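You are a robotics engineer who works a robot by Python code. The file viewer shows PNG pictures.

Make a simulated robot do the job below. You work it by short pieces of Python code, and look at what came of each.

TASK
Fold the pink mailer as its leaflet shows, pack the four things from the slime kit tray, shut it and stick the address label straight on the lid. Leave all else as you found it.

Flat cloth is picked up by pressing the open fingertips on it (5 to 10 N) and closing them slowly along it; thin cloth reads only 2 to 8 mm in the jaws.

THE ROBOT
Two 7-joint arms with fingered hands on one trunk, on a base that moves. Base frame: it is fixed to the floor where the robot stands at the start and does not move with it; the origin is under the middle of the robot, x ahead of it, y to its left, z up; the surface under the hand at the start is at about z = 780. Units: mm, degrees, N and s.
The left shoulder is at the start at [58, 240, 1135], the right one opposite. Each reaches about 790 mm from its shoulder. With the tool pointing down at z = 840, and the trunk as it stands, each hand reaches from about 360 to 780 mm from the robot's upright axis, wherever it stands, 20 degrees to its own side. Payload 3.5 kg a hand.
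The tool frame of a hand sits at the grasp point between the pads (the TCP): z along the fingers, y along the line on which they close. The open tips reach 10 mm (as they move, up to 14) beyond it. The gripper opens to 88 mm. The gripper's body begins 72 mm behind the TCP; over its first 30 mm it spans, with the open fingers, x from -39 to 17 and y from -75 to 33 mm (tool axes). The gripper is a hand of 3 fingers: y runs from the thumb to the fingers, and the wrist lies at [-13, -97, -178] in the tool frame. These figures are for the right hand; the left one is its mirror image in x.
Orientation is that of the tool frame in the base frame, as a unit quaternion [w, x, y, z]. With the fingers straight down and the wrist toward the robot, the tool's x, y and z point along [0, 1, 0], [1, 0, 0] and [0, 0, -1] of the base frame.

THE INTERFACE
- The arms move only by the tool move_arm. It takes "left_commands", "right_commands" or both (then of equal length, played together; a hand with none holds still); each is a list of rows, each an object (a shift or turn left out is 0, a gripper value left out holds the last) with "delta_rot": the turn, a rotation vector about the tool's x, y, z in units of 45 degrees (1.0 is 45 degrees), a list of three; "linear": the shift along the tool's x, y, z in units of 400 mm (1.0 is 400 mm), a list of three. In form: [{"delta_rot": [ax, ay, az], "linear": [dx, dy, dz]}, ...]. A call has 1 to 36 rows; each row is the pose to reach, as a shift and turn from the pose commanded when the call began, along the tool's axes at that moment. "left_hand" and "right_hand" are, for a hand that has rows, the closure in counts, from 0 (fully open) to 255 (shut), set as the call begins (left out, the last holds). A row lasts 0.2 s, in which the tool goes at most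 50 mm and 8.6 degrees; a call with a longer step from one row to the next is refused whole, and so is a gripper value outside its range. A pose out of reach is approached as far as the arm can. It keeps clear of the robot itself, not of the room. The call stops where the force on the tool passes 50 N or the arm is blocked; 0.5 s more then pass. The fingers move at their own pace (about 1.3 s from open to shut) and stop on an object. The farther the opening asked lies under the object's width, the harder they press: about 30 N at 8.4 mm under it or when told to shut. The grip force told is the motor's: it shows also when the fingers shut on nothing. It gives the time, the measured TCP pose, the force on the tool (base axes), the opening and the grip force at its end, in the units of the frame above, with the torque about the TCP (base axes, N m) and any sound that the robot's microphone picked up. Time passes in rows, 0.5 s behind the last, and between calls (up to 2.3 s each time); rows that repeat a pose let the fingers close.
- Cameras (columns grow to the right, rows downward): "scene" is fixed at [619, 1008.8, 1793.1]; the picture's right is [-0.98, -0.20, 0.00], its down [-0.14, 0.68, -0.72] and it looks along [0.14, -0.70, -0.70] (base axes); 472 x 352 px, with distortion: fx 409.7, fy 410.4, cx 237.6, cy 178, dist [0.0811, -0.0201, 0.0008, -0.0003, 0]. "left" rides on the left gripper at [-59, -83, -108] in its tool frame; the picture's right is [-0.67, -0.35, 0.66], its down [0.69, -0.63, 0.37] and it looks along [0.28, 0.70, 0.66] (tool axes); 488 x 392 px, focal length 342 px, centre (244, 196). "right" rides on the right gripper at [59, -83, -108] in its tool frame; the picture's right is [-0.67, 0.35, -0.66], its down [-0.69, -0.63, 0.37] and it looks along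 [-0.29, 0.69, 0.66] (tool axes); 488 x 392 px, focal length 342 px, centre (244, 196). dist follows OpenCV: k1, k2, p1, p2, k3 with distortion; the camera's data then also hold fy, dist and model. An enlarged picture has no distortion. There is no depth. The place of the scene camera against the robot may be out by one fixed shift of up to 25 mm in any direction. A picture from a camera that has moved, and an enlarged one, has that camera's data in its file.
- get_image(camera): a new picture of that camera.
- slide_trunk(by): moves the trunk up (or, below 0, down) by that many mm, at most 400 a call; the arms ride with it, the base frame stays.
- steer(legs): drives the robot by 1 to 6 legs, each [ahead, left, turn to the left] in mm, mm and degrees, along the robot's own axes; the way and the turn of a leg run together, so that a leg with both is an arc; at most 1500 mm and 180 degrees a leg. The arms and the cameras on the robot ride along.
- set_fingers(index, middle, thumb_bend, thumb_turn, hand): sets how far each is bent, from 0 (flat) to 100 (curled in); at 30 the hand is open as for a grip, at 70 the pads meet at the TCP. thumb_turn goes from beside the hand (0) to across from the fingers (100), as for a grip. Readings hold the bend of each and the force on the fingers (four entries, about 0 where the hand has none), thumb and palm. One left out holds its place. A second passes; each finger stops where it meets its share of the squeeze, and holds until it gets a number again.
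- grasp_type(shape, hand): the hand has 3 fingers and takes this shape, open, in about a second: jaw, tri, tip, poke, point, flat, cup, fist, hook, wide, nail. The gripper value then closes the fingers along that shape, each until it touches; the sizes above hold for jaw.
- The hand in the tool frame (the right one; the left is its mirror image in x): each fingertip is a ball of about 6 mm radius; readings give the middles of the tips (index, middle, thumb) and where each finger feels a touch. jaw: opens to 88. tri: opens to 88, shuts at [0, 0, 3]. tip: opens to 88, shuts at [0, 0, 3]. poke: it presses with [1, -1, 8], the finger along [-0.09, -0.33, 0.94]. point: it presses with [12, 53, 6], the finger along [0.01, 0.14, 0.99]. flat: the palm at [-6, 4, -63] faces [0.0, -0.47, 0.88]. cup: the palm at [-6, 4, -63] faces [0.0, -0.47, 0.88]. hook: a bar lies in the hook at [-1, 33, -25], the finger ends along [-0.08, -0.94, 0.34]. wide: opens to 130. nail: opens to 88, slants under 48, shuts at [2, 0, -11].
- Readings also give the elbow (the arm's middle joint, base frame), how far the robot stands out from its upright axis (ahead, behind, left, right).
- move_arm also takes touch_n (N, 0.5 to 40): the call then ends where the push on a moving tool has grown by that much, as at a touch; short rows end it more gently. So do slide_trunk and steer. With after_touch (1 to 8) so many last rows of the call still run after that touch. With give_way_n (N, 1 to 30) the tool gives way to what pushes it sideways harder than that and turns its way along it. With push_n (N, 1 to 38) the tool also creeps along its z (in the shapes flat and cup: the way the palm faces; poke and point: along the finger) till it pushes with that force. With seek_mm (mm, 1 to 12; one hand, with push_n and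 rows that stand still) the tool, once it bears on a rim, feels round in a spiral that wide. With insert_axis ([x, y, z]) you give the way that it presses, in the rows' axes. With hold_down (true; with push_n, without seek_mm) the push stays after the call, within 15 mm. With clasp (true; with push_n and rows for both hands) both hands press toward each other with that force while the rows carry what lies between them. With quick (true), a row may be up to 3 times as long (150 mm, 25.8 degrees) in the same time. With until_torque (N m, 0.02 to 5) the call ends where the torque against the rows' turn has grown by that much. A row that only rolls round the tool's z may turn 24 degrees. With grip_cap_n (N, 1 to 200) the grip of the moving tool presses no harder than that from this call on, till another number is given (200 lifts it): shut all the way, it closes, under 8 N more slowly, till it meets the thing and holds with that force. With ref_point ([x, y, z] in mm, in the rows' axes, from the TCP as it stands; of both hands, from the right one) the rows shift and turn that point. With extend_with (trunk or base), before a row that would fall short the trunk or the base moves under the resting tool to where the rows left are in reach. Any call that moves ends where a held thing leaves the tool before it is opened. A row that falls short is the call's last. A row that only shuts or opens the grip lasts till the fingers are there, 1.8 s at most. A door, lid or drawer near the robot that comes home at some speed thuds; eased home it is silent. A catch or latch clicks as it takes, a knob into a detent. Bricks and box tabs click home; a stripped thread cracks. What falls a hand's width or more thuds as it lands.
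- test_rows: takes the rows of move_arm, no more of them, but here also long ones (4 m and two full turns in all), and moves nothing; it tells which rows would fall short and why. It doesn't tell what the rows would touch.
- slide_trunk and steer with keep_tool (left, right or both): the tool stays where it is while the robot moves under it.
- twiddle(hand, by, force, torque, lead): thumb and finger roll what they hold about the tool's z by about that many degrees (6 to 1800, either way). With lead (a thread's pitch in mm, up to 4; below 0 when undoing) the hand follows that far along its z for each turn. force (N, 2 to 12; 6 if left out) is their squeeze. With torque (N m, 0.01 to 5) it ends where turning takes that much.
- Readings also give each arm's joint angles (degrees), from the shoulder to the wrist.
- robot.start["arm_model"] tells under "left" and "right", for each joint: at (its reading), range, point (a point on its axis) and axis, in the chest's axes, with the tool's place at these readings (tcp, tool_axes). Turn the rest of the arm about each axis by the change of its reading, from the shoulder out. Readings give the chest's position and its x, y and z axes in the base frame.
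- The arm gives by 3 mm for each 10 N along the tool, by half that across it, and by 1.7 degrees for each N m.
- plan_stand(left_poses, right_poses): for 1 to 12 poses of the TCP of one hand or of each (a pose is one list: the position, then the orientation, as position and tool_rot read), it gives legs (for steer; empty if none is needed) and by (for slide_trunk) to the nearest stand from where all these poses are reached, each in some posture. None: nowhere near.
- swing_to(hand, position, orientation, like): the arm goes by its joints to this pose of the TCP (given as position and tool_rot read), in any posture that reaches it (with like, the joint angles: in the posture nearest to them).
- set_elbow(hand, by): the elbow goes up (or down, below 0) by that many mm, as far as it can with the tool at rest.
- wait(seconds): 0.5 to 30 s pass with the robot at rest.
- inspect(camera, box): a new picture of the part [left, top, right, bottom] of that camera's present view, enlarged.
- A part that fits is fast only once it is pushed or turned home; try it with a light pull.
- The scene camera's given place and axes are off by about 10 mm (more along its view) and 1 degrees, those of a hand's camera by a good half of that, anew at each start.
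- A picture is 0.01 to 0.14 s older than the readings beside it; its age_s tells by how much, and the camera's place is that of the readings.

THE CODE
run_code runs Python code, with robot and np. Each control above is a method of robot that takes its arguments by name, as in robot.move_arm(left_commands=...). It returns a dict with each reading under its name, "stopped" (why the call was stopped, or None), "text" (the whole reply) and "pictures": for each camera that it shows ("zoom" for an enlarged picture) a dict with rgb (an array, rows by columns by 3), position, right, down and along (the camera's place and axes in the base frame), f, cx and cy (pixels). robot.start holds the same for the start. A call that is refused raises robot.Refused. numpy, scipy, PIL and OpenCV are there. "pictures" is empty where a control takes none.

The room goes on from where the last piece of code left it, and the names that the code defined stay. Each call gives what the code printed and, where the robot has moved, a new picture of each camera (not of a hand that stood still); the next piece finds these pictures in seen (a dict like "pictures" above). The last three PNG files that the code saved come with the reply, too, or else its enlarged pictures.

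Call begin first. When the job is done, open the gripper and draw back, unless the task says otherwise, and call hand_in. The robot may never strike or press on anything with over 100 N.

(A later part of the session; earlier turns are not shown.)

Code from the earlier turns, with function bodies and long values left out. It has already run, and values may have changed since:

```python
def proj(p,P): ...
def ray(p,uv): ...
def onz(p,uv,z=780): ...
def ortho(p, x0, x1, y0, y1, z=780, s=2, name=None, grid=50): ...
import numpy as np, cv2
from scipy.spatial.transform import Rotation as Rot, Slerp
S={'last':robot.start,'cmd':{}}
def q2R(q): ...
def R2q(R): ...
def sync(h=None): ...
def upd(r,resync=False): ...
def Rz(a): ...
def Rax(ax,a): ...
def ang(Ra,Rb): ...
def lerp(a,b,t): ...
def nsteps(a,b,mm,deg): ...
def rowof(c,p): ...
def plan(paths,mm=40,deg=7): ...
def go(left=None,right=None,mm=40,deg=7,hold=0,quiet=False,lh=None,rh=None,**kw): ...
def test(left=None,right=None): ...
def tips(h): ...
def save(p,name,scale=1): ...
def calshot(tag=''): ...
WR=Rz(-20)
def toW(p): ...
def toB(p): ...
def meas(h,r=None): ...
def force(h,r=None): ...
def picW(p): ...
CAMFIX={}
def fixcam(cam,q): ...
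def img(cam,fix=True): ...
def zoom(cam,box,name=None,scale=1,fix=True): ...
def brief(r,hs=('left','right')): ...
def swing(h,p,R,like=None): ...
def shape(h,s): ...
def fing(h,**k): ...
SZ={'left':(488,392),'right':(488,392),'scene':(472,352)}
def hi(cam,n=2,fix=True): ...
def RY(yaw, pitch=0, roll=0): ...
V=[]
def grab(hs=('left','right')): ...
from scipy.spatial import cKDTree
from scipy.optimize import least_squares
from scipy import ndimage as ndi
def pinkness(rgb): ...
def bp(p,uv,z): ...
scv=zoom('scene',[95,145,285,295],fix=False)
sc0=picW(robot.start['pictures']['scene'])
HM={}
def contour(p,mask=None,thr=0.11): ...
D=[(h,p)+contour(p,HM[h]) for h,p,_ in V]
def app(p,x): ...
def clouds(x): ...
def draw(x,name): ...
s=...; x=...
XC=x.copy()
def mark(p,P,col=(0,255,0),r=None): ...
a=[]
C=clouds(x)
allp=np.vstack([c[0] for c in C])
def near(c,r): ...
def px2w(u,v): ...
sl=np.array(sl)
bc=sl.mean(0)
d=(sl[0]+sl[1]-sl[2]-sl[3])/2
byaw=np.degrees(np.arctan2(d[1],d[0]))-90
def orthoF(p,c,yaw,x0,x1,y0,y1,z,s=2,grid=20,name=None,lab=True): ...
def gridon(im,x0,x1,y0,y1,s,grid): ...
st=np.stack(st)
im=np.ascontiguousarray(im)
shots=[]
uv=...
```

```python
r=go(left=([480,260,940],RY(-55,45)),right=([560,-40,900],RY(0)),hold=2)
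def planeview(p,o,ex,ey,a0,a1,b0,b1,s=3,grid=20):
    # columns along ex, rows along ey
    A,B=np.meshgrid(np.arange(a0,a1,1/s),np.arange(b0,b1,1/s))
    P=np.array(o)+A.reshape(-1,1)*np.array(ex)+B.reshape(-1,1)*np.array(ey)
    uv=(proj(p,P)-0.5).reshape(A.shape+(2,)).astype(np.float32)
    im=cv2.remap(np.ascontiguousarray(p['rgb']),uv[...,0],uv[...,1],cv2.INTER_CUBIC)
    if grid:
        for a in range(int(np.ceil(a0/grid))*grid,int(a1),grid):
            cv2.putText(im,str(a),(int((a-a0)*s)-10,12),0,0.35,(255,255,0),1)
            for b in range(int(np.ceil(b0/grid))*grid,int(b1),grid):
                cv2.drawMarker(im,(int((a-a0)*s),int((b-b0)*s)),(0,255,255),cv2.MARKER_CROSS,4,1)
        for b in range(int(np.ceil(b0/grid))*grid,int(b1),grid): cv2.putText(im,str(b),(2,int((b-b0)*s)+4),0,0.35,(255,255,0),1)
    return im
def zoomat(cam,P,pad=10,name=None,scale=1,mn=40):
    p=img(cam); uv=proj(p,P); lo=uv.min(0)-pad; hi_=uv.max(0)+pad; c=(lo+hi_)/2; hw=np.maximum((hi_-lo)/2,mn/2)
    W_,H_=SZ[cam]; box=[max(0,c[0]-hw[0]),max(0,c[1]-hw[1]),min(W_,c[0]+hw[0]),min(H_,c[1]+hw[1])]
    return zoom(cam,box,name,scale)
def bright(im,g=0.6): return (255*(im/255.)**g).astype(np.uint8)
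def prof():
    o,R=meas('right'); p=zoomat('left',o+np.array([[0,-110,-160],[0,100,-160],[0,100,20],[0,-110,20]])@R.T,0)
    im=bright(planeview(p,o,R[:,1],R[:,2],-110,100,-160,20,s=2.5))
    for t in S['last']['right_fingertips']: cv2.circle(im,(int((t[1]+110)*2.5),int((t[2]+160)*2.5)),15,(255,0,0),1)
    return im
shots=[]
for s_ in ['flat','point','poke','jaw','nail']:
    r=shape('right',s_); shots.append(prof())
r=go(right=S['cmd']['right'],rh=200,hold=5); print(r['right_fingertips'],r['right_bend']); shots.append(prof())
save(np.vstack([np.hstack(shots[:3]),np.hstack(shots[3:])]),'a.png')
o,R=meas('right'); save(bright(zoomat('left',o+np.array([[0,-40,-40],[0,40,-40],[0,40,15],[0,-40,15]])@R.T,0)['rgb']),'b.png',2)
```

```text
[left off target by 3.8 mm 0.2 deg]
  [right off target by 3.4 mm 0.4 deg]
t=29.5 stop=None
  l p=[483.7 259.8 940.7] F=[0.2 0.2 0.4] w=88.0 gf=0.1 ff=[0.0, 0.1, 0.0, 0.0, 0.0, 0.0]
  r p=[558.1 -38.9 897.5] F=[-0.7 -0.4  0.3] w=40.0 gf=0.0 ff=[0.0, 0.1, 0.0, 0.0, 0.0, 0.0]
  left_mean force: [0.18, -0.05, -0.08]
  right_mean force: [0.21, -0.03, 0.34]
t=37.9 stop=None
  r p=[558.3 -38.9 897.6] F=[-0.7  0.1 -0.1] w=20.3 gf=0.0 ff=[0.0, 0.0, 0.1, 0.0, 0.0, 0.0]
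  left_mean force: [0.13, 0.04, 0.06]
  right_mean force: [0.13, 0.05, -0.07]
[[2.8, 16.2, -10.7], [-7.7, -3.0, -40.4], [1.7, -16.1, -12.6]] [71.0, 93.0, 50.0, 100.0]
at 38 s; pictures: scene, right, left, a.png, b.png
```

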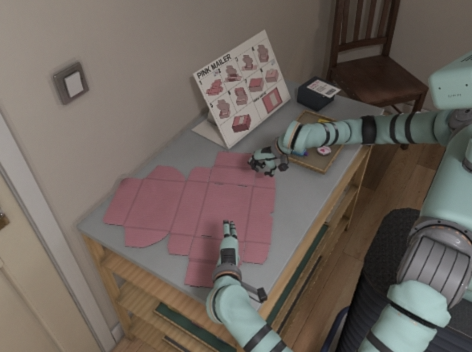

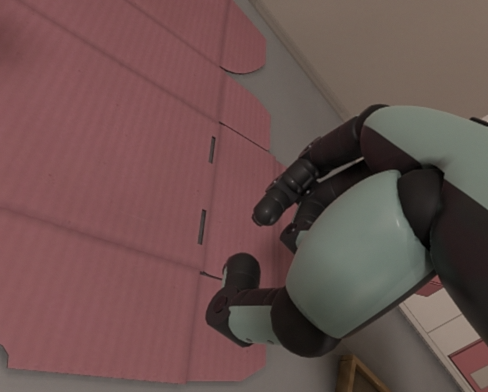

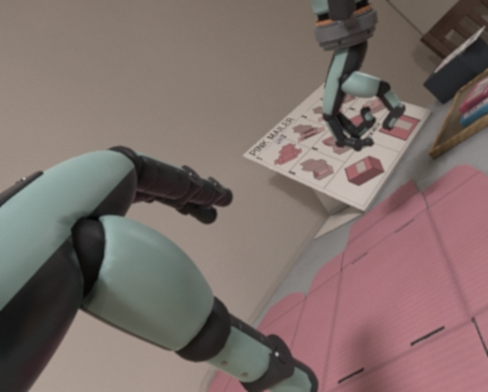

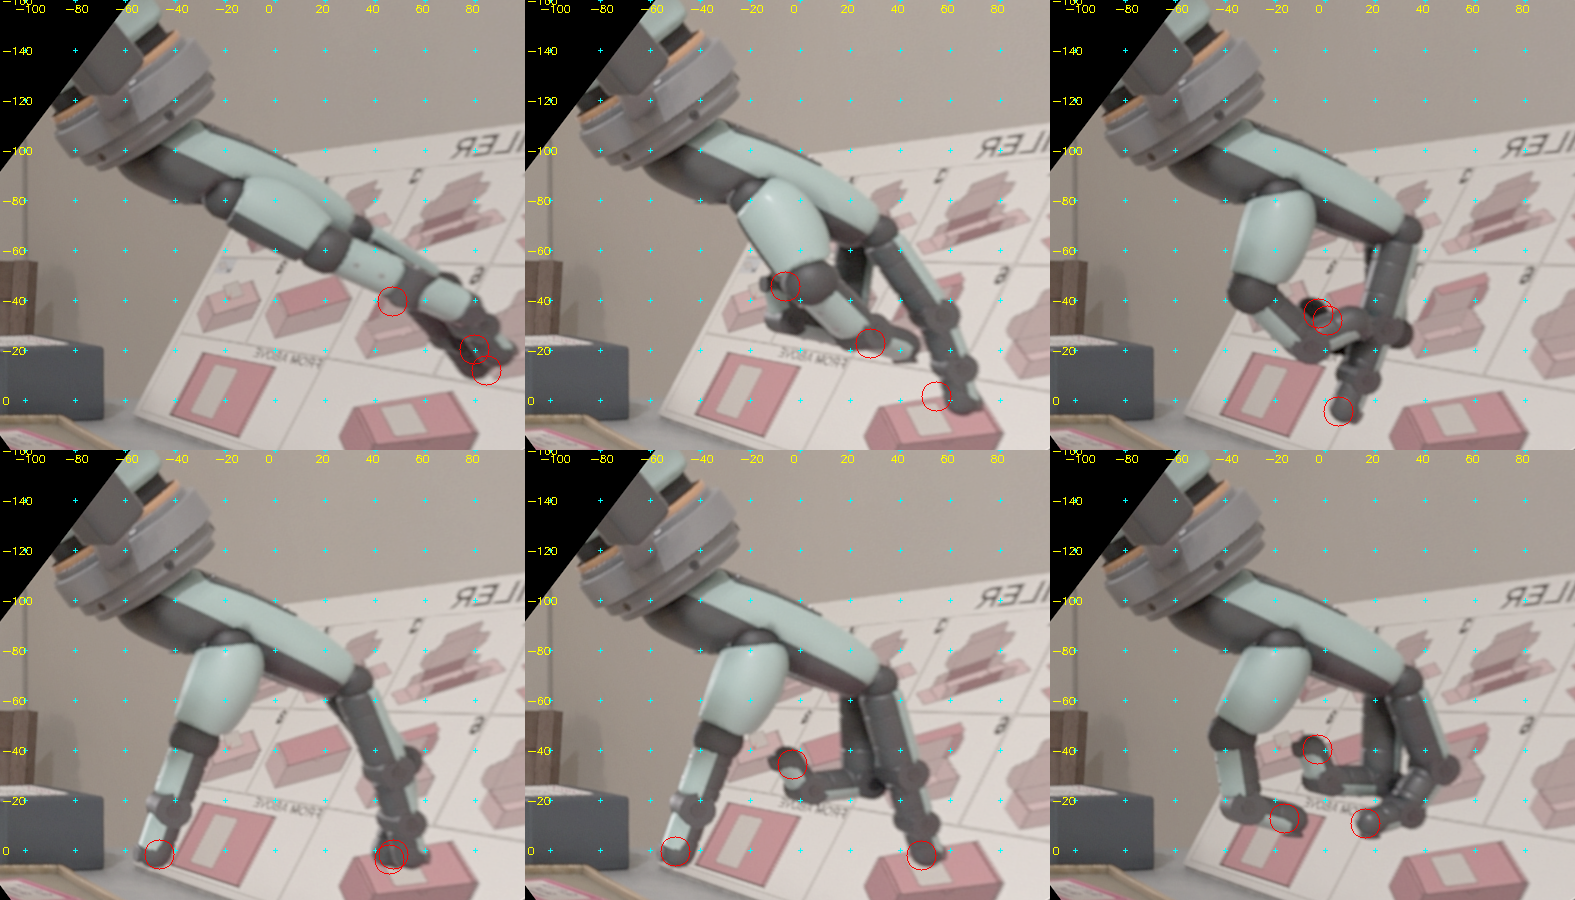

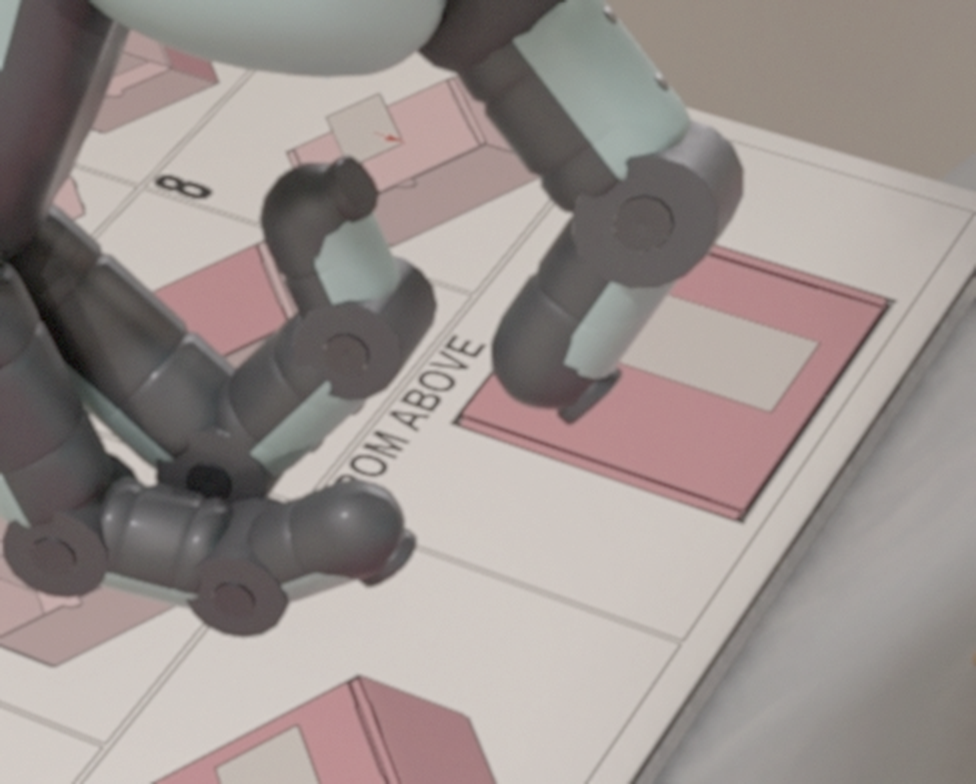

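```python
src4='''
def tipoff(h,i): return np.array(S['last'][h+'_fingertips'][i],float)
def at(P,R,off): return (np.array(P,float)-R@np.array(off,float),R)
def rel(h,d,dR=None):
    p,R=S['cmd'][h]; return (p+np.array(d,float),R if dR is None else dR@R)
def G(h,path,**k): return go(**{h:path},**k)
def still(h,n=3,**k): return G(h,S['cmd'][h],hold=n,**k)
def mf(h):
    r=S['last']; return WR.T@np.array(r.get(h+'_mean force',r[h+'_contact_force']))
'''
open('helpers.py','a').write(src4); exec(src4)
r=go(left=([480,200,940],RY(-20,0)),right=([450,-130,880],RY(0)),rh=0,hold=2)
shape('right','poke')
print(S['last']['right_fingertips'])
r=G('right',([450,-130,802],RY(0)),hold=2)
print(tips('right'))
r=G('right',rel('right',[0,0,-22]),mm=1.5,touch_n=2)
print(tips('right'))
r=still('right',4); print(tips('right'),mf('right'))
print(r['text'])
```

```text
t=40.3 stop=None
  l p=[478.2 200.4 939.6] F=[1.  0.6 0.5] w=88.0 gf=0.1 ff=[0.1, 0.1, 0.0, 0.0, 0.0, 0.0]
  r p=[ 449.4 -129.6  881. ] F=[ 0.4 -0.3  0.3] w=86.7 gf=0.1 ff=[0.1, 0.0, 0.0, 0.0, 0.0, 0.0]
  left_mean force: [0.05, -0.1, -0.04]
  right_mean force: [-0.58, -0.11, -0.17]
[[2.0, 5.0, 4.0], [-7.7, -3.1, -36.9], [10.2, 1.3, -31.7]]
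  [right off target by 4.3 mm 0.2 deg]
t=42.9 stop=None
  r p=[ 448.3 -132.   805.4] F=[-0.2 -0.3 -0.2] w=0.0 gf=0.1 ff=[0.0, 0.0, 0.0, 0.0, 0.0, 0.0]
  left_mean force: [0.52, -0.02, 0.19]
  right_mean force: [0.37, -0.03, -0.36]
[[ 448.6 -129.6  803.3]
 [ 444.9 -140.8  844. ]
 [ 445.5 -126.9  841. ]]
  [right off target by 5.8 mm 0.0 deg]
t=45.8 stop=stopped in row 12 (right hand): the force on the tool changed by as much as was asked; the commanded pose now lies on the row's line, as far along as the tool got
  r p=[ 450.7 -129.6  788.1] F=[-0.7 -0.1 -0.2] w=0.0 gf=0.1 ff=[0.0, 0.1, 0.0, 0.0, 0.0, 0.0]
  stopped in row 12 (right hand): the force on the tool changed by as much as was asked; the commanded pose now lies on the row's line, as far along as the tool got
[[ 449.5 -127.5  785.4]
 [ 447.3 -138.4  826.7]
 [ 447.9 -124.5  823.7]]
t=47.1 stop=None
  r p=[ 449.8 -130.1  789.8] F=[0.2 0.8 0.4] w=0.0 gf=0.0 ff=[0.1, 0.0, 0.0, 0.1, 0.0, 0.0]
  left_mean force: [-0.04, 0.0, 0.15]
  right_mean force: [-0.24, 0.03, 0.27]
[[ 448.6 -128.   787.1]
 [ 446.4 -138.9  828.4]
 [ 447.3 -124.7  823.8]] [-0.2 -0.1  0.3]
time: 47.1
left_position: [742.8, 367.6, 939.6]
left_tool_rot: [0.001, 0.906, 0.423, 0.001]
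left_contact_force: [-0.4, 0.2, 0.1]
left_mean force: [-0.04, 0.0, 0.15]
left_torque: [0.01, 0.02, 0.01]
left_gripper_width: 88.0
left_gripper_force: 0.0
left_shape: jaw
left_bend: [30.0, 30.0, 30.0, 97.0]
left_finger forces: [0.1, 0.0, 0.1, 0.1, 0.1, 0.0]
left_fingertips: [[-4.9, 49.5, 2.1], [8.9, 49.7, 2.9], [-0.3, -51.1, 0.3]]
left_joint angles: [48.6, 66.5, -34.9, 126.0, 81.0, -88.9, 69.8]
left_elbow: [610.3, 713.6, 1064.9]
right_position: [603.2, 66.9, 789.8]
right_tool_rot: [0.001, 0.82, 0.573, -0.001]
right_contact_force: [0.5, 0.7, 0.4]
right_mean force: [-0.24, 0.03, 0.27]
right_torque: [-0.05, 0.0, 0.01]
right_gripper_width: 0.0
right_gripper_force: 0.0
right_shape: poke
right_bend: [71.0, 93.0, 100.0, 100.0]
right_finger forces: [0.1, 0.0, 0.0, 0.1, 0.0, 0.0]
right_fingertips: [[2.1, -1.2, 2.7], [-8.9, -3.4, -38.6], [5.3, -2.5, -34.0]]
right_joint angles: [36.4, 39.7, -48.4, 119.5, 46.2, -103.9, 97.5]
right_elbow: [294.4, -103.4, 932.6]
right joints allow a turn about the tool's z of: [70.0, -300.0]
trunk travel left (down, up): [-218.0, 236.0]
robot x, y, heading: [225.3, 342.9, -20.4]
stands out: [544.0, 253.0, 553.0, 467.0]
chest position: [240.7, 339.1, 1141.3]
chest axes: [[0.9265, -0.3447, -0.1509], [0.3486, 0.9373, -0.0004], [0.1416, -0.0522, 0.9885]]
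at 47 s; pictures: scene, right, left
```

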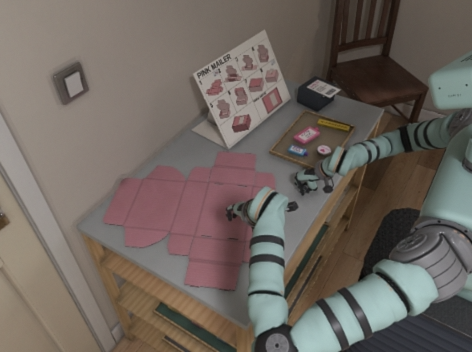

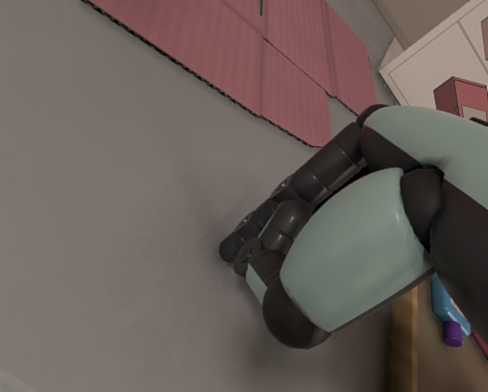

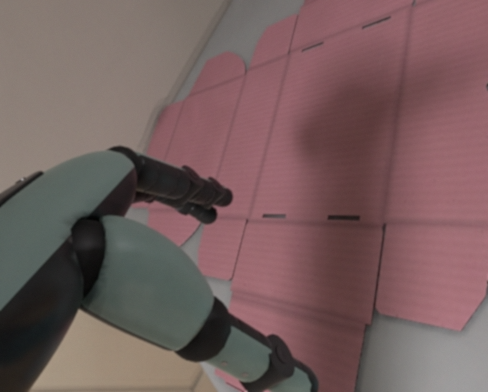

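```python
S['cmd']['right']=(np.array([450,-130,788.]),RY(0))
def go(left=None,right=None,mm=40,deg=7,hold=0,quiet=False,lh=None,rh=None,**kw):
    paths={}
    for h,p in (('left',left),('right',right)):
        if p is not None: paths[h]=[p] if isinstance(p,tuple) else p
    out=plan(paths,mm,deg); hs=list(out)
    for h in hs: out[h]+=[out[h][-1]]*hold
    N=len(out[hs[0]])
    for i in range(0,N,36):
        a=dict(kw)
        for h in hs: a[h+'_commands']=[rowof(S['cmd'][h],p) for p in out[h][i:i+36]]
        if lh is not None: a['left_hand']=lh
        if rh is not None: a['right_hand']=rh
        r=upd(robot.move_arm(**a))
        bad=False
        for h in hs:
            tgt=out[h][i:i+36][-1]; m=meas(h); e=np.linalg.norm(m[0]-tgt[0]); ea=ang(m[1],tgt[1])
            F=np.linalg.norm(r[h+'_contact_force']); soft='push_n' in kw or 'give_way_n' in kw
            if r['stopped'] or soft or e>7+0.35*F or ea>4:
                S['cmd'][h]=m; bad=bad or bool(r['stopped']) or not soft
                if not quiet or bad: print('  [%s off target by %.1f mm %.1f deg]'%(h,e,ea))
            else: S['cmd'][h]=tgt
        if bad: break
    if not quiet or bad: print(brief(r,hs))
    return r
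def brief(r,hs=('left','right')):
    s='t=%.1f'%r['time']
    for h in hs:
        s+='\n  %s p=%s e=%s F=%s w=%.1f ff=%s'%(h[0],meas(h,r)[0],meas(h,r)[0]-S['cmd'][h][0],WR.T@np.array(r.get(h+'_mean force',r[h+'_contact_force'])),r[h+'_gripper_width'],r[h+'_finger forces'])
    known=[k for k in r if k not in robot.start and k not in('pictures',) and 'joints allow' not in k and 'mean force' not in k]
    for k in known: s+='\n  %s: %s'%(k,r[k])
    extra=[l for l in r['text'].split('\n') if l and l.split(':')[0] not in r and not l.startswith('at ')]
    if extra: s+='\n  | '+' | '.join(extra)
    if r['stopped'] and str(r['stopped']) not in s: s+='\n  STOP '+str(r['stopped'])
    return s
r=G('right',rel('right',[0,0,20]),hold=2)
for i in range(4):
    r=still('right',2,quiet=True); print(meas('right')[0],r['right_fingertips'][0],r['right_joint angles'])
for i in range(6):
    G('right',rel('right',[0,10,0]),quiet=True)
    r=G('right',rel('right',[0,-10,0]),quiet=True,hold=3); print(meas('right')[0],r['right_fingertips'][0],ang(meas('right')[1],RY(0)))
```

```text
t=48.4
  r p=[ 450.3 -128.8  809.2] e=[0.3 1.2 1.2] F=[-0.1  0.2  0. ] w=0.0 ff=[0.0, 0.0, 0.1, 0.0, 0.1, 0.1]
[ 450.2 -128.9  809.2] [1.7, 1.0, 2.0] [37.4, 39.5, -46.4, 121.7, 50.2, -108.4, 98.6]
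[ 450.2 -128.9  809.2] [1.7, 1.0, 2.0] [37.4, 39.5, -46.4, 121.7, 50.2, -108.4, 98.6]
[ 450.2 -128.9  809.2] [1.7, 1.0, 2.0] [37.4, 39.5, -46.4, 121.7, 50.2, -108.4, 98.6]
[ 450.2 -128.9  809.2] [1.7, 1.0, 2.0] [37.4, 39.5, -46.4, 121.7, 50.2, -108.4, 98.6]
[ 449.7 -129.   810. ] [1.7, 1.0, 2.0] 0.19570350110970883
[ 450.2 -127.7  810.2] [1.7, 1.0, 2.0] 0.19570350110970883
[ 450.8 -129.8  810.5] [1.7, 1.0, 2.0] 0.25405327559109087
[ 449.  -130.5  809.6] [1.7, 1.0, 2.0] 0.19570350110970883
[ 450.3 -129.1  809.7] [1.7, 1.0, 2.0] 0.19570350110970883
[ 449.1 -130.4  807.9] [1.7, 1.0, 2.0] 0.19570350110970883
at 61 s; pictures: scene, right
```

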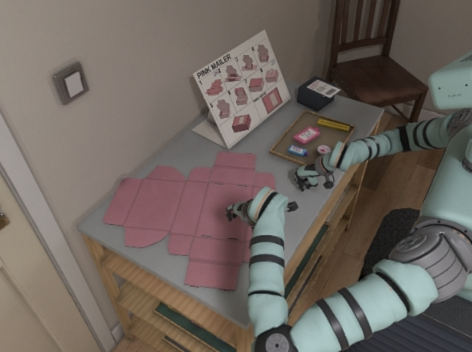

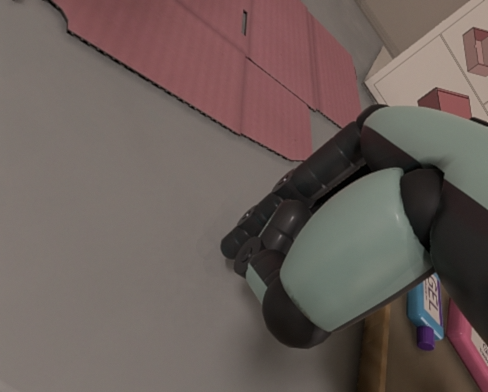

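```python
S['P']={'left':2.,'right':2.}
def sync(h=None):
    for k in ([h] if h else ['left','right']): S['cmd'][k]=meas(k); S['P'][k]=1.5
def go(left=None,right=None,mm=40,deg=7,hold=0,quiet=False,lh=None,rh=None,**kw):
    paths={}
    for h,p in (('left',left),('right',right)):
        if p is not None: paths[h]=[p] if isinstance(p,tuple) else p
    out=plan(paths,mm,deg); hs=list(out)
    for h in hs: out[h]+=[out[h][-1]]*hold
    N=len(out[hs[0]])
    for i in range(0,N,36):
        a=dict(kw); moved={}
        for h in hs:
            a[h+'_commands']=[rowof(S['cmd'][h],p) for p in out[h][i:i+36]]
            moved[h]=max(np.linalg.norm(p[0]-S['cmd'][h][0]) for p in out[h][i:i+36])>1
        if lh is not None: a['left_hand']=lh
        if rh is not None: a['right_hand']=rh
        r=upd(robot.move_arm(**a))
        bad=False
        for h in hs:
            tgt=out[h][i:i+36][-1]; m=meas(h); e=np.linalg.norm(m[0]-tgt[0]); ea=ang(m[1],tgt[1])
            F=np.linalg.norm(mf(h)); soft='push_n' in kw or 'give_way_n' in kw
            if r['stopped'] or soft or e>7+0.35*F or ea>4:
                S['cmd'][h]=m; S['P'][h]=2.5; bad=bad or bool(r['stopped']) or not soft
                if not quiet or bad: print('  [%s off target by %.1f mm %.1f deg]'%(h,e,ea))
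            elif F<1.8 and moved[h]:
                P=S['P'][h]+0.01; K=P/(P+1.4); S['P'][h]=P*(1-K); S['cmd'][h]=lerp(tgt,m,K)
            else: S['cmd'][h]=tgt
        if bad: break
    if not quiet or bad: print(brief(r,hs))
    return r
def settle(h,n=4):
    p=S['cmd'][h]
    for i in range(n): G(h,(p[0]+[0,0,3*((n-i-1)%2)],p[1]),quiet=True)
settle('right',6)
def probe(h,x,y,zs,R):
    for z in zs:
        G(h,([x,y,z],R),hold=3,quiet=True,mm=8); print(z,S['cmd'][h][0],meas(h)[0],mf(h),S['last'][h+'_fingertips'][0],S['last'][h+'_finger forces'])
        if mf(h)[2]>7: break
probe('right',450,-130,[791,789,788,787,786,785,784],RY(0))
G('right',rel('right',[0,0,25]),quiet=True)
G('right',([600,-20,812],RY(0)),quiet=True)
probe('right',600,-20,[794,792,791,790,789,788,787],RY(0))
G('right',rel('right',[0,0,40]),quiet=True)
```

```text
791 [ 450.1 -130.1  791.1] [ 450.8 -130.5  791.7] [-0.2  0.5  0.4] [1.7, 1.0, 2.0] [0.0, 0.0, 0.0, 0.0, 0.0, 0.0]
789 [ 450.1 -130.   789.1] [ 450.4 -130.3  789.8] [ 0.3 -0.1  0. ] [1.7, 1.0, 2.0] [0.0, 0.0, 0.0, 0.1, 0.0, 0.0]
788 [ 450.  -130.1  788.2] [ 450.3 -130.8  789.3] [-0.5  0.1  0.8] [2.1, 2.0, 2.6] [1.3, 0.0, 0.0, 0.0, 0.0, 0.1]
787 [ 450. -130.  787.] [ 450.5 -130.4  788. ] [ 1.4 -0.4  5.5] [2.5, -0.8, 1.5] [4.4, 0.1, 0.1, 0.1, 0.0, 0.1]
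786 [ 450. -130.  786.] [ 450.7 -128.9  786. ] [ 0.6 -0.6  2.3] [3.2, -6.5, -0.3] [1.6, 0.1, 0.0, 0.0, 0.1, 0.1]
785 [ 450. -130.  785.] [ 450.6 -129.   785.9] [ 1.  -0.3  3.6] [3.2, -6.5, -0.3] [4.1, 0.1, 0.0, 0.1, 0.1, 0.0]
784 [ 450. -130.  784.] [ 450.3 -129.3  786. ] [ 2.  -0.7  7.2] [3.2, -6.5, -0.3] [7.5, 0.1, 0.0, 0.0, 0.1, 0.0]
794 [599.9 -19.9 794.1] [599.3 -18.9 794.8] [ 0.  -0.1 -0.1] [1.9, -0.2, 1.9] [0.0, 0.1, 0.0, 0.1, 0.0, 0.0]
792 [600.1 -20.  792.1] [600.7 -19.9 793.2] [-0.   0.  -0.1] [1.9, -0.2, 1.9] [0.0, 0.1, 0.0, 0.1, 0.0, 0.0]
791 [599.9 -20.  791. ] [598.7 -19.6 791.4] [0.5 0.3 1. ] [1.9, -0.2, 1.9] [1.2, 0.0, 0.1, 0.1, 0.1, 0.1]
790 [600. -20. 790.] [600.8 -19.5 791.4] [0.  0.1 3.2] [1.9, -0.2, 1.9] [3.6, 0.1, 0.1, 0.1, 0.0, 0.0]
789 [600. -20. 789.] [600.2 -19.4 791.3] [ 0.6 -0.   5.4] [1.9, -0.2, 1.9] [5.4, 0.1, 0.0, 0.0, 0.0, 0.1]
788 [600. -20. 788.] [601.  -19.7 790.4] [-0.8 -0.3  7.3] [1.7, -0.8, 2.4] [6.9, 0.0, 0.1, 0.1, 0.0, 0.1]
at 82 s; pictures: scene, right
```

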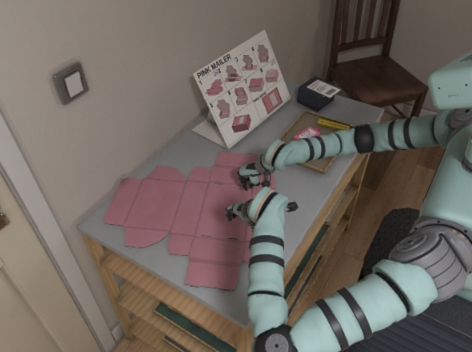

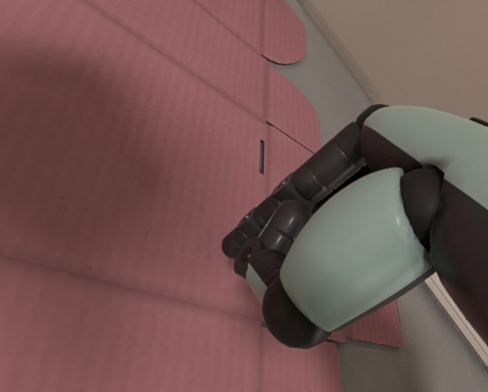

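```python
x=XC.copy(); x[12]=783
for it,thr in enumerate([4,3,2.5,2,2,2]):
    C=clouds(x); pairs=[]
    for i in range(len(C)):
        tr=cKDTree(np.hstack([C[i][0],C[i][1]*thr]))
        for j in range(i+1,len(C)):
            d,k=tr.query(np.hstack([C[j][0],C[j][1]*thr])); ok=np.where(d<thr)[0]
            if len(ok)>10: pairs.append((i,j,k[ok],ok))
    def res(y):
        C=clouds(np.r_[y,783]); r=[((C[i][0][a]-C[j][0][b])*C[i][1][a]).sum(1)*350/np.maximum(C[i][2][a],C[j][2][b]) for i,j,a,b in pairs]
        return np.concatenate(r+[y/np.array([10,10,10,5,5,5]*2)*4])
    s=least_squares(res,x[:12],loss='soft_l1',f_scale=0.5); x=np.r_[s.x,783]
print(x,np.median(np.abs(s.fun)))
CAMFIX['left']=(x[0:3]*0.001,x[3:6]);CAMFIX['right']=(x[6:9]*0.001,x[9:12])
C=clouds(x); allp=np.vstack([c[0] for c in C]); alln=np.vstack([c[1] for c in C])
sl2=[]
for c in sl:
    q=near(c,19); c=q.mean(0); u_,s_,vt=np.linalg.svd(q-c,full_matrices=False); e=(q-c)@vt.T
    lo,hi_=np.percentile(e,2,0),np.percentile(e,98,0); sl2.append(c+((lo+hi_)/2)@vt)
sl2=np.array(sl2); bc=sl2.mean(0); d=(sl2[0]+sl2[1]-sl2[2]-sl2[3])/2; byaw=np.degrees(np.arctan2(d[1],d[0]))-90
print(bc,byaw,np.linalg.norm(d),np.linalg.norm(sl2[0]-sl2[1]))
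# scene camera
P,T=contour(scv,None,thr=0.11)
xs=np.zeros(6)
for thr in [30,25,20,15,10,8,6,5,4,3,3]:
    q=app(scv,xs); a=bp(q,P,783)[:,:2]; t=bp(q,P+T,783)[:,:2]-a; t/=np.linalg.norm(t,axis=1,keepdims=True); n=np.stack([-t[:,1],t[:,0]],1)
    d,k=cKDTree(np.hstack([allp,alln*thr])).query(np.hstack([a,n*thr])); ok=d<thr
    def res(y): return np.r_[((bp(app(scv,y),P[ok],783)[:,:2]-allp[k[ok]])*alln[k[ok]]).sum(1),y/np.array([17,17,17,15,15,20])]
    s=least_squares(res,xs,loss='soft_l1',f_scale=0.7); xs=s.x
print(xs,ok.mean(),np.median(np.abs(s.fun)))
CAMFIX['scene']=(xs[:3]*0.001,xs[3:])
src5='''
BOX=dict(c=np.array([633.,60.]),yaw=23.6)
def B2W(P): return np.array(P,float)@Rz(BOX['yaw']).T+np.array([BOX['c'][0],BOX['c'][1],780.])
def W2B(P): return (np.array(P,float)-np.array([BOX['c'][0],BOX['c'][1],780.]))@Rz(BOX['yaw'])
def sym(pts): return pts+[(x,-y) for x,y in pts[::-1]]
PAN={'base':(None,None,None,[(-77,-118.5),(77,-118.5),(77,118.5),(-77,118.5)]),
 'front':('base',(-77,0),(0,1),[(-77,114),(-155,114),(-155,11),(-144,0),(-155,-11),(-155,-114),(-77,-114)]),
 'back':('base',(77,0),(0,-1),[(77,114),(155,114),(155,-114),(77,-114)]),
 'lid':('back',(155,0),(0,-1),[(155,107),(305,107),(305,-107),(155,-107)]),
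 'tuck':('lid',(305,0),(0,-1),sym([(305,103),(360,103),(373,97),(379,84)]))}
for n_,s_ in(('L',1),('R',-1)):
    f=lambda pts:[(x,y*s_) for x,y in pts]
    PAN['fe'+n_]=('front',(0,114*s_),(s_,0),f([(-80,114),(-80,185),(-83,188),(-137,188),(-150,162),(-153,114)]))
    PAN['be'+n_]=('back',(0,114*s_),(s_,0),f([(80,114),(80,185),(83,188),(137,188),(150,162),(153,114)]))
    PAN['d'+n_]=('lid',(0,107*s_),(s_,0),f([(158,107),(161,122),(169,136),(182,150),(200,164),(220,176),(276,176),(300,107)]))
    PAN['s'+n_]=('base',(0,118.5*s_),(s_,0),f([(-78,118.5),(-78,197.5),(78,197.5),(78,118.5)]))
    PAN['p'+n_]=('s'+n_,(0,197.5*s_),(s_,0),f([(-74,197.5),(-74,204.5),(74,204.5),(74,197.5)]))
    PAN['i'+n_]=('p'+n_,(0,204.5*s_),(s_,0),f([(-74,204.5),(-71,280.5),(-55,280.5),(-54,284),(-27,284),(-26,280.5),(26,280.5),(27,284),(54,284),(55,280.5),(71,280.5),(74,204.5)]))
A={k:0. for k in PAN}
def xf(n,a=None):
    a=A if a is None else a
    par,pt,ax,_=PAN[n]
    if par is None: return np.eye(3),np.zeros(3)
    R0,t0=xf(par,a); o=np.array([pt[0],pt[1],1.5]); R=Rax([ax[0],ax[1],0],a[n])
    return R0@R,R0@(o-R@o)+t0
def pp(n,pts,z=1.5,a=None):
    R,t=xf(n,a); pts=np.atleast_2d(np.array(pts,float)); P=np.c_[pts[:,:2],np.full(len(pts),z)]
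    return B2W(P@R.T+t)
def overlay(p,a=None,col=(0,255,0),names=None,z=3):
    im=np.ascontiguousarray(p['rgb']).copy()
    polys=[pp(n,PAN[n][3],z,a) for n in (names or PAN)]
    for sx in(1,-1):
        for sy in(1,-1): polys.append(pp('base',[(25*sx,109*sy),(57*sx,109*sy),(57*sx,115*sy),(25*sx,115*sy)],3,a))
    for P in polys:
        for i in range(len(P)):
            a_,b_=P[i],P[(i+1)%len(P)]; Q=a_+(b_-a_)*np.linspace(0,1,max(2,int(np.linalg.norm(b_-a_)/3)))[:,None]
            Q=Q[(Q-p['position'])@p['along']>20]
            if len(Q):
                for u,v in proj(p,Q):
                    if 0<=u<im.shape[1] and 0<=v<im.shape[0]: im[int(v),int(u)]=col
    return im
'''
open('helpers.py','a').write(src5); exec(src5)
BOX['c']=bc;BOX['yaw']=byaw
p=zoom('scene',[70,110,370,334]); p['rgb']=cv2.resize(p['rgb'],None,fx=2,fy=2); 
for k in('f','cx','cy'): p[k]*=2
im=overlay(p); p['rgb']=im; im=mark(p,np.vstack([tips('left'),tips('right')]),r=6,col=(255,255,0)); save(im,'a.png')
p=fixcam('scene',dict(sc0))
for uv in [(195,570),(620,815),(960,272),(720,205)]: print('table',onz(p,np.array(uv)/2.5,780))
```

```text
[  0.    3.8   4.2   0.   -6.7 -10.1  -5.3  -6.2   2.3   1.8   4.1   2.  783. ] 0.43736752990550004
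[633.1  60.5] 23.7041019238672 224.4196277682589 81.20736236406552
[ -8.9  -4.7   5.8  -6.3  14.6 -13.8] 0.6387259010896899 0.24785227549328315
table [986.7 355.  780. ]
table [374.6 356.2 780. ]
table [ 368.2 -749.7  780. ]
table [ 803.9 -736.3  780. ]
at 82 s; pictures: a.png
```

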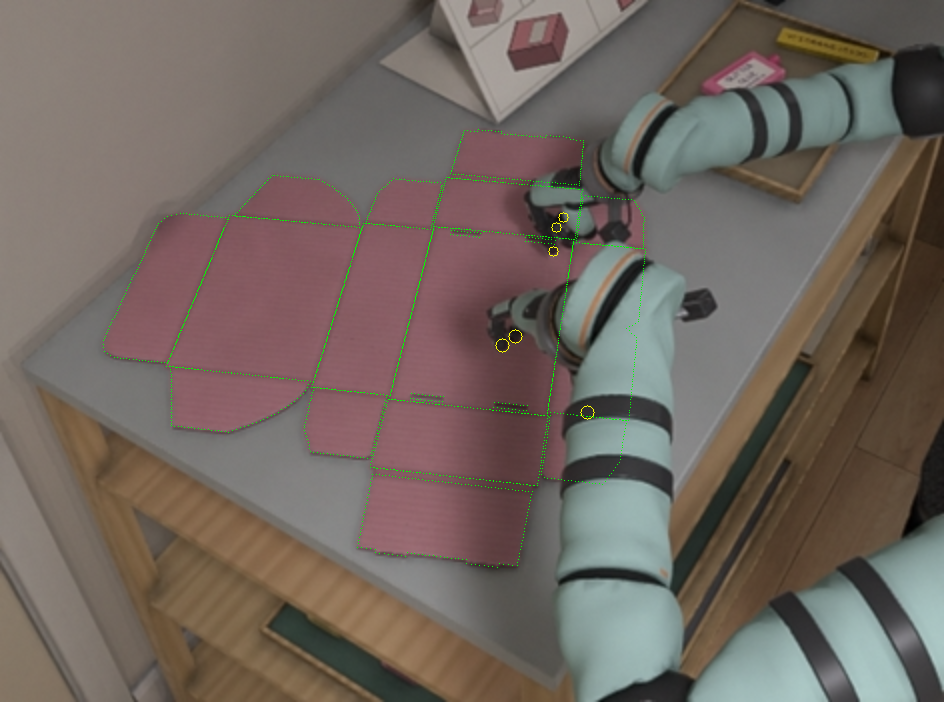

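```python
go(right=([480,-200,930],RY(10)),quiet=True)
go(left=[([633,61,900],RY(-10)),([633,61,800],RY(-10))],hold=2,mm=30)
settle('left',3)
for z in [794,792,790,789,788,787]:
    r=G('left',([633,61,z],RY(-10)),hold=2,quiet=True); print(z,mf('left'),r['left_finger forces'],r['left_fingertips'])
    if mf('left')[2]>8: break
```

```text
t=87.5
  l p=[633.   60.7 801.6] e=[ 0.  -0.1  0.7] F=[-0.1  0.  -0.1] w=88.0 ff=[0.0, 0.0, 0.1, 0.1, 0.1, 0.0]
794 [-0.  -0.2  0. ] [0.0, 0.0, 0.1, 0.1, 0.0, 0.0] [[-4.9, 49.5, 2.1], [8.9, 49.7, 2.9], [-0.3, -51.1, 0.3]]
792 [-0.2  0.3  1. ] [0.0, 1.4, 0.0, 0.0, 0.0, 0.0] [[-4.9, 49.5, 2.1], [8.9, 49.7, 2.9], [-0.3, -51.1, 0.3]]
790 [-0.9  0.5  4.9] [0.1, 5.2, 0.0, 0.0, 0.0, 0.1] [[-4.9, 49.5, 2.1], [9.9, 49.9, 3.1], [-0.3, -51.1, 0.3]]
789 [-1.7  1.8  7.8] [0.1, 8.0, 0.0, 0.0, 0.2, 0.0] [[-4.9, 49.5, 2.1], [9.9, 49.9, 3.1], [-0.3, -51.1, 0.3]]
788 [-1.5  1.6  9.2] [0.0, 9.7, 0.0, 0.0, 0.2, 0.1] [[-4.9, 49.5, 2.1], [9.9, 49.9, 3.1], [-0.3, -51.1, 0.3]]
at 93 s; pictures: scene, right, left
```

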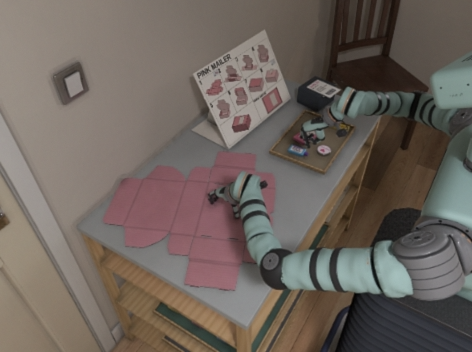

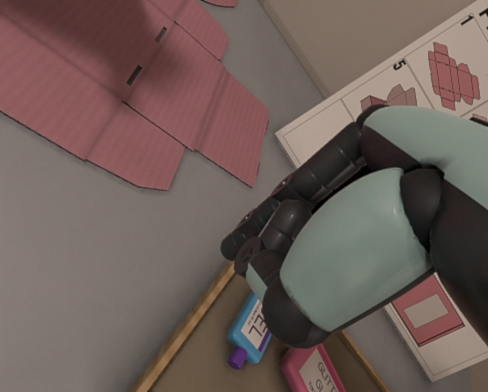

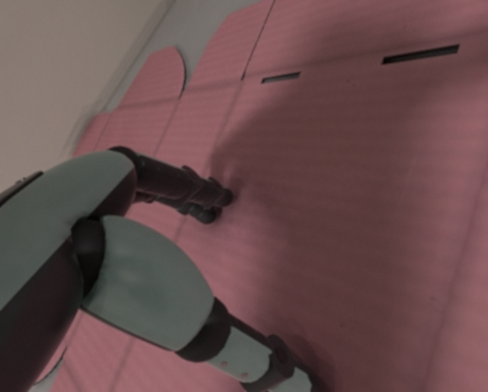

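```python
r=G('left',([633,61,788],RY(-10,2)),hold=2)
r=G('left',([598,75,788],RY(-13,2)),hold=2,mm=6)
def sview(name='a.png',box=[70,110,370,334],a=None,ov=True,g=0.75):
    p=zoom('scene',box); p['rgb']=bright(cv2.resize(p['rgb'],None,fx=2,fy=2,interpolation=cv2.INTER_CUBIC),g)
    for k in('f','cx','cy'): p[k]*=2
    save(overlay(p,a) if ov else p['rgb'],name); return p
BOX['c']=np.array([598,75.]);BOX['yaw']=20.7
sview()
```

```text
t=93.2
  l p=[634.2  60.9 790.9] e=[ 1.2 -0.1  2.9] F=[0.7 0.9 8.3] w=87.7 ff=[0.0, 3.8, 0.0, 0.0, 3.9, 0.0]
  left_touch: [None, [7.4, 52.9, 9.2], [-0.2, -50.9, 6.2]]
t=95.1
  l p=[599.1  72.7 791. ] e=[ 1.1 -2.3  3. ] F=[ 3.  -0.7  7.8] w=82.7 ff=[0.0, 2.2, 0.0, 0.0, 5.3, 0.1]
  left_touch: [None, [7.5, 52.4, 8.6], [-0.9, -52.0, 6.0]]
at 95 s; pictures: scene, left, a.png
```

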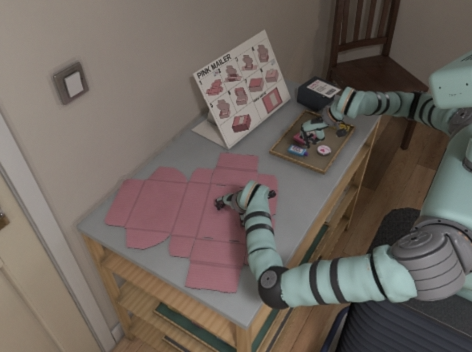

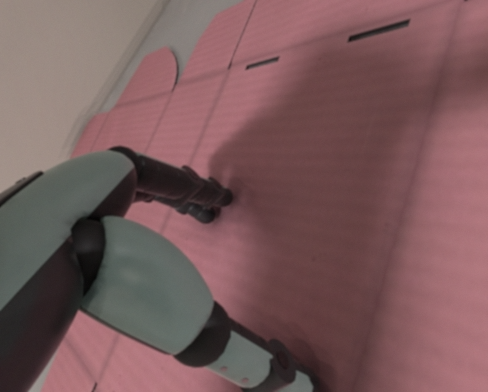

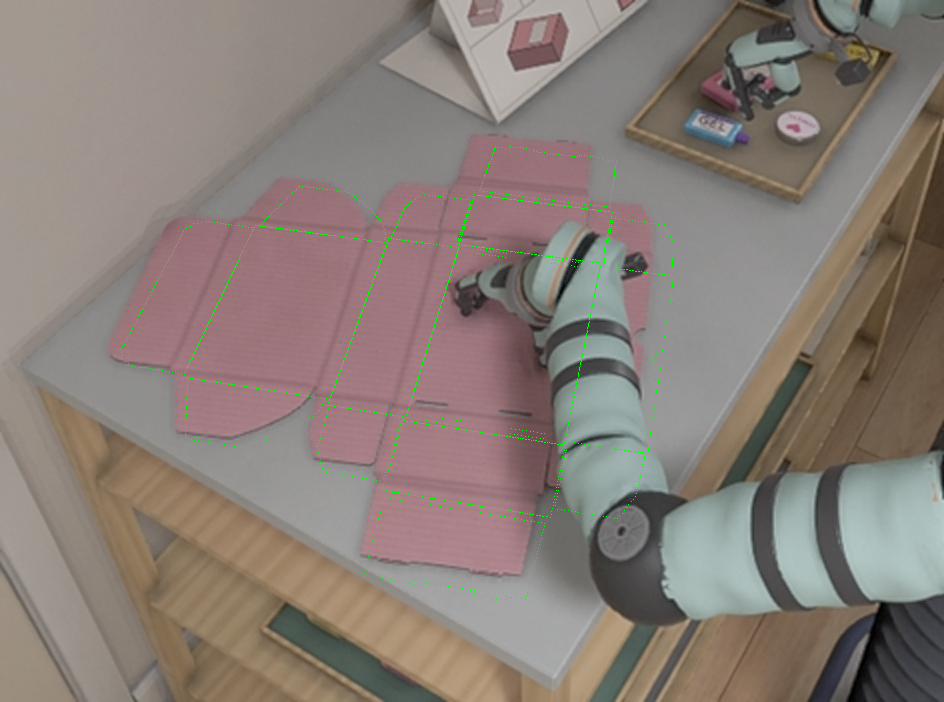

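```python
G('left',rel('left',[0,0,40]),quiet=True)
r=shape('left','wide'); print(r['left_fingertips'])
src6='''
def edgepts(names=None,a=None,step=6):
    # outline samples of the flat blank with outward normals (blank frame)
    import matplotlib.path as mp
    paths={n:mp.Path(np.array(PAN[n][3],float)) for n in PAN}
    out=[]
    for n in PAN:
        P=np.array(PAN[n][3],float)
        for i in range(len(P)):
            a_,b_=P[i],P[(i+1)%len(P)]; L=np.linalg.norm(b_-a_)
            if L<10: continue
            t=(b_-a_)/L; nn=np.array([t[1],-t[0]])
            if paths[n].contains_point((a_+b_)/2+nn*0.5): nn=-nn
            for s in np.arange(4,L-3,step):
                q=a_+t*s
                out.append((n,q,nn,not any(pa.contains_point(q+nn*d) for pa in paths.values() for d in(1,5))))
    return out
'''
try:
    import matplotlib; print('mpl ok')
except Exception as e: print(e)
def inpoly(P,q): return cv2.pointPolygonTest(np.array(P,np.float32),(float(q[0]),float(q[1])),False)>0
EP=[]
for n in PAN:
    P=np.array(PAN[n][3],float)
    for i in range(len(P)):
        a_,b_=P[i],P[(i+1)%len(P)]; L=np.linalg.norm(b_-a_)
        if L<10: continue
        t=(b_-a_)/L; nn=np.array([t[1],-t[0]])
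        if inpoly(P,(a_+b_)/2+nn*0.5): nn=-nn
        for s_ in np.arange(4,L-3,5):
            q=a_+t*s_
            if not any(inpoly(PAN[m][3],q+nn*d) for m in PAN for d in(1,5)): EP.append((n,q,nn))
print(len(EP))
def fitflat(ps,names=None,rng=(30,15,6,3)):
    E=[e for e in EP if names is None or e[0] in names]
    Q=np.array([e[1] for e in E]); N=np.array([e[2] for e in E]); ks=[pinkness(p['rgb']) for p in ps]
    for rg in rng:
        ds=np.arange(-rg-3,rg+3.01,0.5); rows=[]
        for p,k in zip(ps,ks):
            X=B2W(np.c_[(Q[:,None,:]+N[:,None,:]*ds[None,:,None]).reshape(-1,2),np.full(len(Q)*len(ds),2.5)])
            uv=(proj(p,X)-0.5).astype(np.float32).reshape(len(Q),len(ds),2)
            v=cv2.remap(k,uv[...,0],uv[...,1],cv2.INTER_LINEAR,borderValue=float('nan'))
            g=v[:,:-8]-v[:,8:]; g=np.nan_to_num(g*((v[:,:-8]>0.13)&(v[:,8:]<0.08)&(v[:,8:]>-0.01)))
            for i in range(len(Q)):
                j=g[i].argmax()
                if g[i,j]>0.08:
                    w=slice(max(0,j-5),j+6); d=(g[i,w]*ds[4:-4][w]).sum()/g[i,w].sum(); rows.append([N[i,0],N[i,1],-Q[i,1]*N[i,0]+Q[i,0]*N[i,1],d])
        M=np.array(rows); s=least_squares(lambda y:M[:,:3]@(y*[1,1,0.005])-M[:,3],np.zeros(3),loss='cauchy',f_scale=max(0.7,rg/6))
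        BOX['c']=B2W([s.x[0],s.x[1],0])[:2]; BOX['yaw']+=np.degrees(s.x[2]*0.005)
    print('fit',BOX['c'],round(BOX['yaw'],2),len(M),round(np.median(np.abs(s.fun)),2))
BOX['c']=np.array([622,65.]);BOX['yaw']=23
p=sview(); fitflat([p]); p=sview()
```

```text
[[-4.8, 69.0, -11.0], [9.5, 70.0, -10.0], [-0.3, -70.8, -11.2]]
No module named 'matplotlib'
385
Traceback (most recent call last):
  File "code20", line 56, in <module>
    p=sview(); fitflat([p]); p=sview()
               ~~~~~~~^^^^^
  File "code20", line 52, in fitflat
    M=np.array(rows); s=least_squares(lambda y:M[:,:3]@(y*[1,1,0.005])-M[:,3],np.zeros(3),loss='cauchy',f_scale=max(0.7,rg/6))
                        ~~~~~~~~~~~~~^^^^^^^^^^^^^^^^^^^^^^^^^^^^^^^^^^^^^^^^^^^^^^^^^^^^^^^^^^^^^^^^^^^^^^^^^^^^^^^^^^^^^^^^^
  File "code20", line 52, in <lambda>
    M=np.array(rows); s=least_squares(lambda y:M[:,:3]@(y*[1,1,0.005])-M[:,3],np.zeros(3),loss='cauchy',f_scale=max(0.7,rg/6))
                                               ~^^^^^^
IndexError: too many indices for array: array is 1-dimensional, but 2 were indexed
at 97 s; pictures: scene, left, a.png
```

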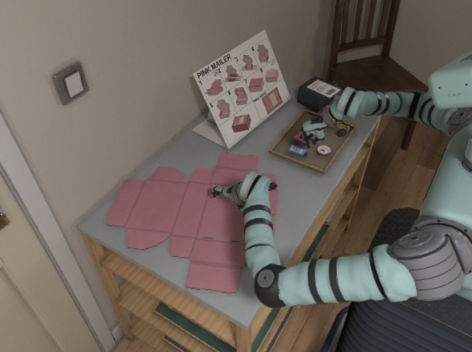

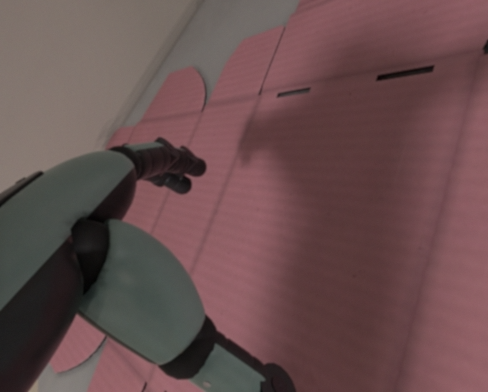

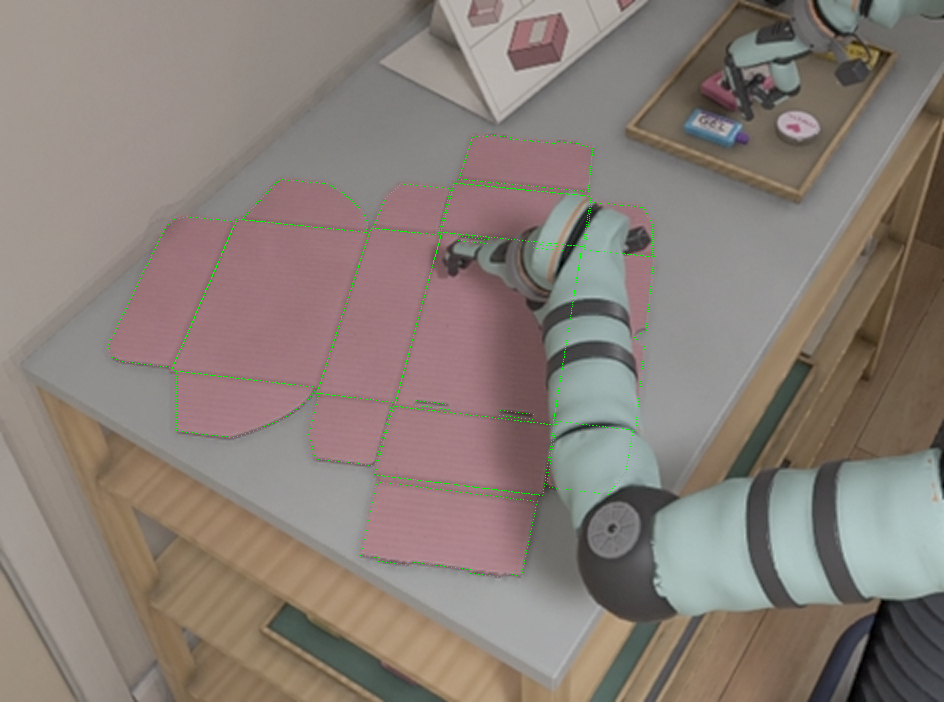

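```python
def sview(name='a.png',box=[70,110,370,334],a=None,ov=True,g=0.75):
    p=zoom('scene',box); q=dict(p); q['rgb']=bright(cv2.resize(p['rgb'],None,fx=2,fy=2,interpolation=cv2.INTER_CUBIC),g)
    for k in('f','cx','cy'): q[k]*=2
    if name: save(overlay(q,a) if ov else q['rgb'],name)
    return p
fitflat([sview(None)])
c0=BOX['c'].copy(); y0=BOX['yaw']
G('left',([c0[0]+20,c0[1]+8,790],RY(-10,0.7)),quiet=True)
for z in [780,778,776,775,774,773,772]:
    r=G('left',([c0[0]+20,c0[1]+8,z],RY(-10,0.7)),hold=2,quiet=True); print(z,mf('left'),r['left_finger forces'],r.get('left_touch'))
    if mf('left')[2]>7: break
r=G('left',rel('left',[-30,15,0],Rz(-4)),hold=2,mm=6)
print(r['left_fingertips'])
fitflat([sview(None)]); sview()
```

```text
fit [623.3  64.3] 23.12 125 0.24
780 [ 0.3 -0.2 -0.3] [0.0, 0.0, 0.0, 0.0, 0.0, 0.0] None
778 [-0.3  0.2  0. ] [0.1, 0.0, 0.0, 0.0, 0.0, 0.0] None
776 [-0.4  0.4  1.7] [0.1, 0.8, 0.0, 0.0, 0.9, 0.0] [None, [8.7, 73.8, -5.5], [0.5, -71.0, -7.4]]
775 [-0.3  0.8  3.4] [0.0, 1.6, 0.1, 0.1, 2.6, 0.0] [None, [7.7, 74.7, -6.0], [-0.7, -71.1, -8.3]]
774 [-1.4  0.3  6.1] [0.0, 3.6, 0.1, 0.0, 1.8, 0.1] [None, [8.2, 75.2, -5.9], [0.3, -71.6, -7.8]]
773 [-0.8  0.8  6.9] [0.0, 4.6, 0.1, 0.1, 3.9, 0.0] [None, [8.2, 74.7, -5.6], [0.7, -70.9, -7.6]]
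772 [-1.9  1.9  9.8] [0.0, 4.9, 0.1, 0.0, 5.2, 0.0] [None, [8.7, 74.8, -5.8], [-0.5, -71.1, -8.7]]
t=105.6
  l p=[614.3  84.7 775.6] e=[ 1.  -2.6  3.6] F=[ 2.6 -1.9  7.6] w=129.5 ff=[0.0, 3.9, 0.1, 0.0, 3.6, 0.0]
  left_touch: [None, [7.8, 74.7, -6.6], [0.1, -71.0, -8.5]]
[[-4.0, 71.3, -11.8], [8.5, 71.9, -11.8], [-0.3, -70.8, -12.8]]
fit [616.8  67.3] 22.51 138 0.24
at 106 s; pictures: scene, left, a.png
```

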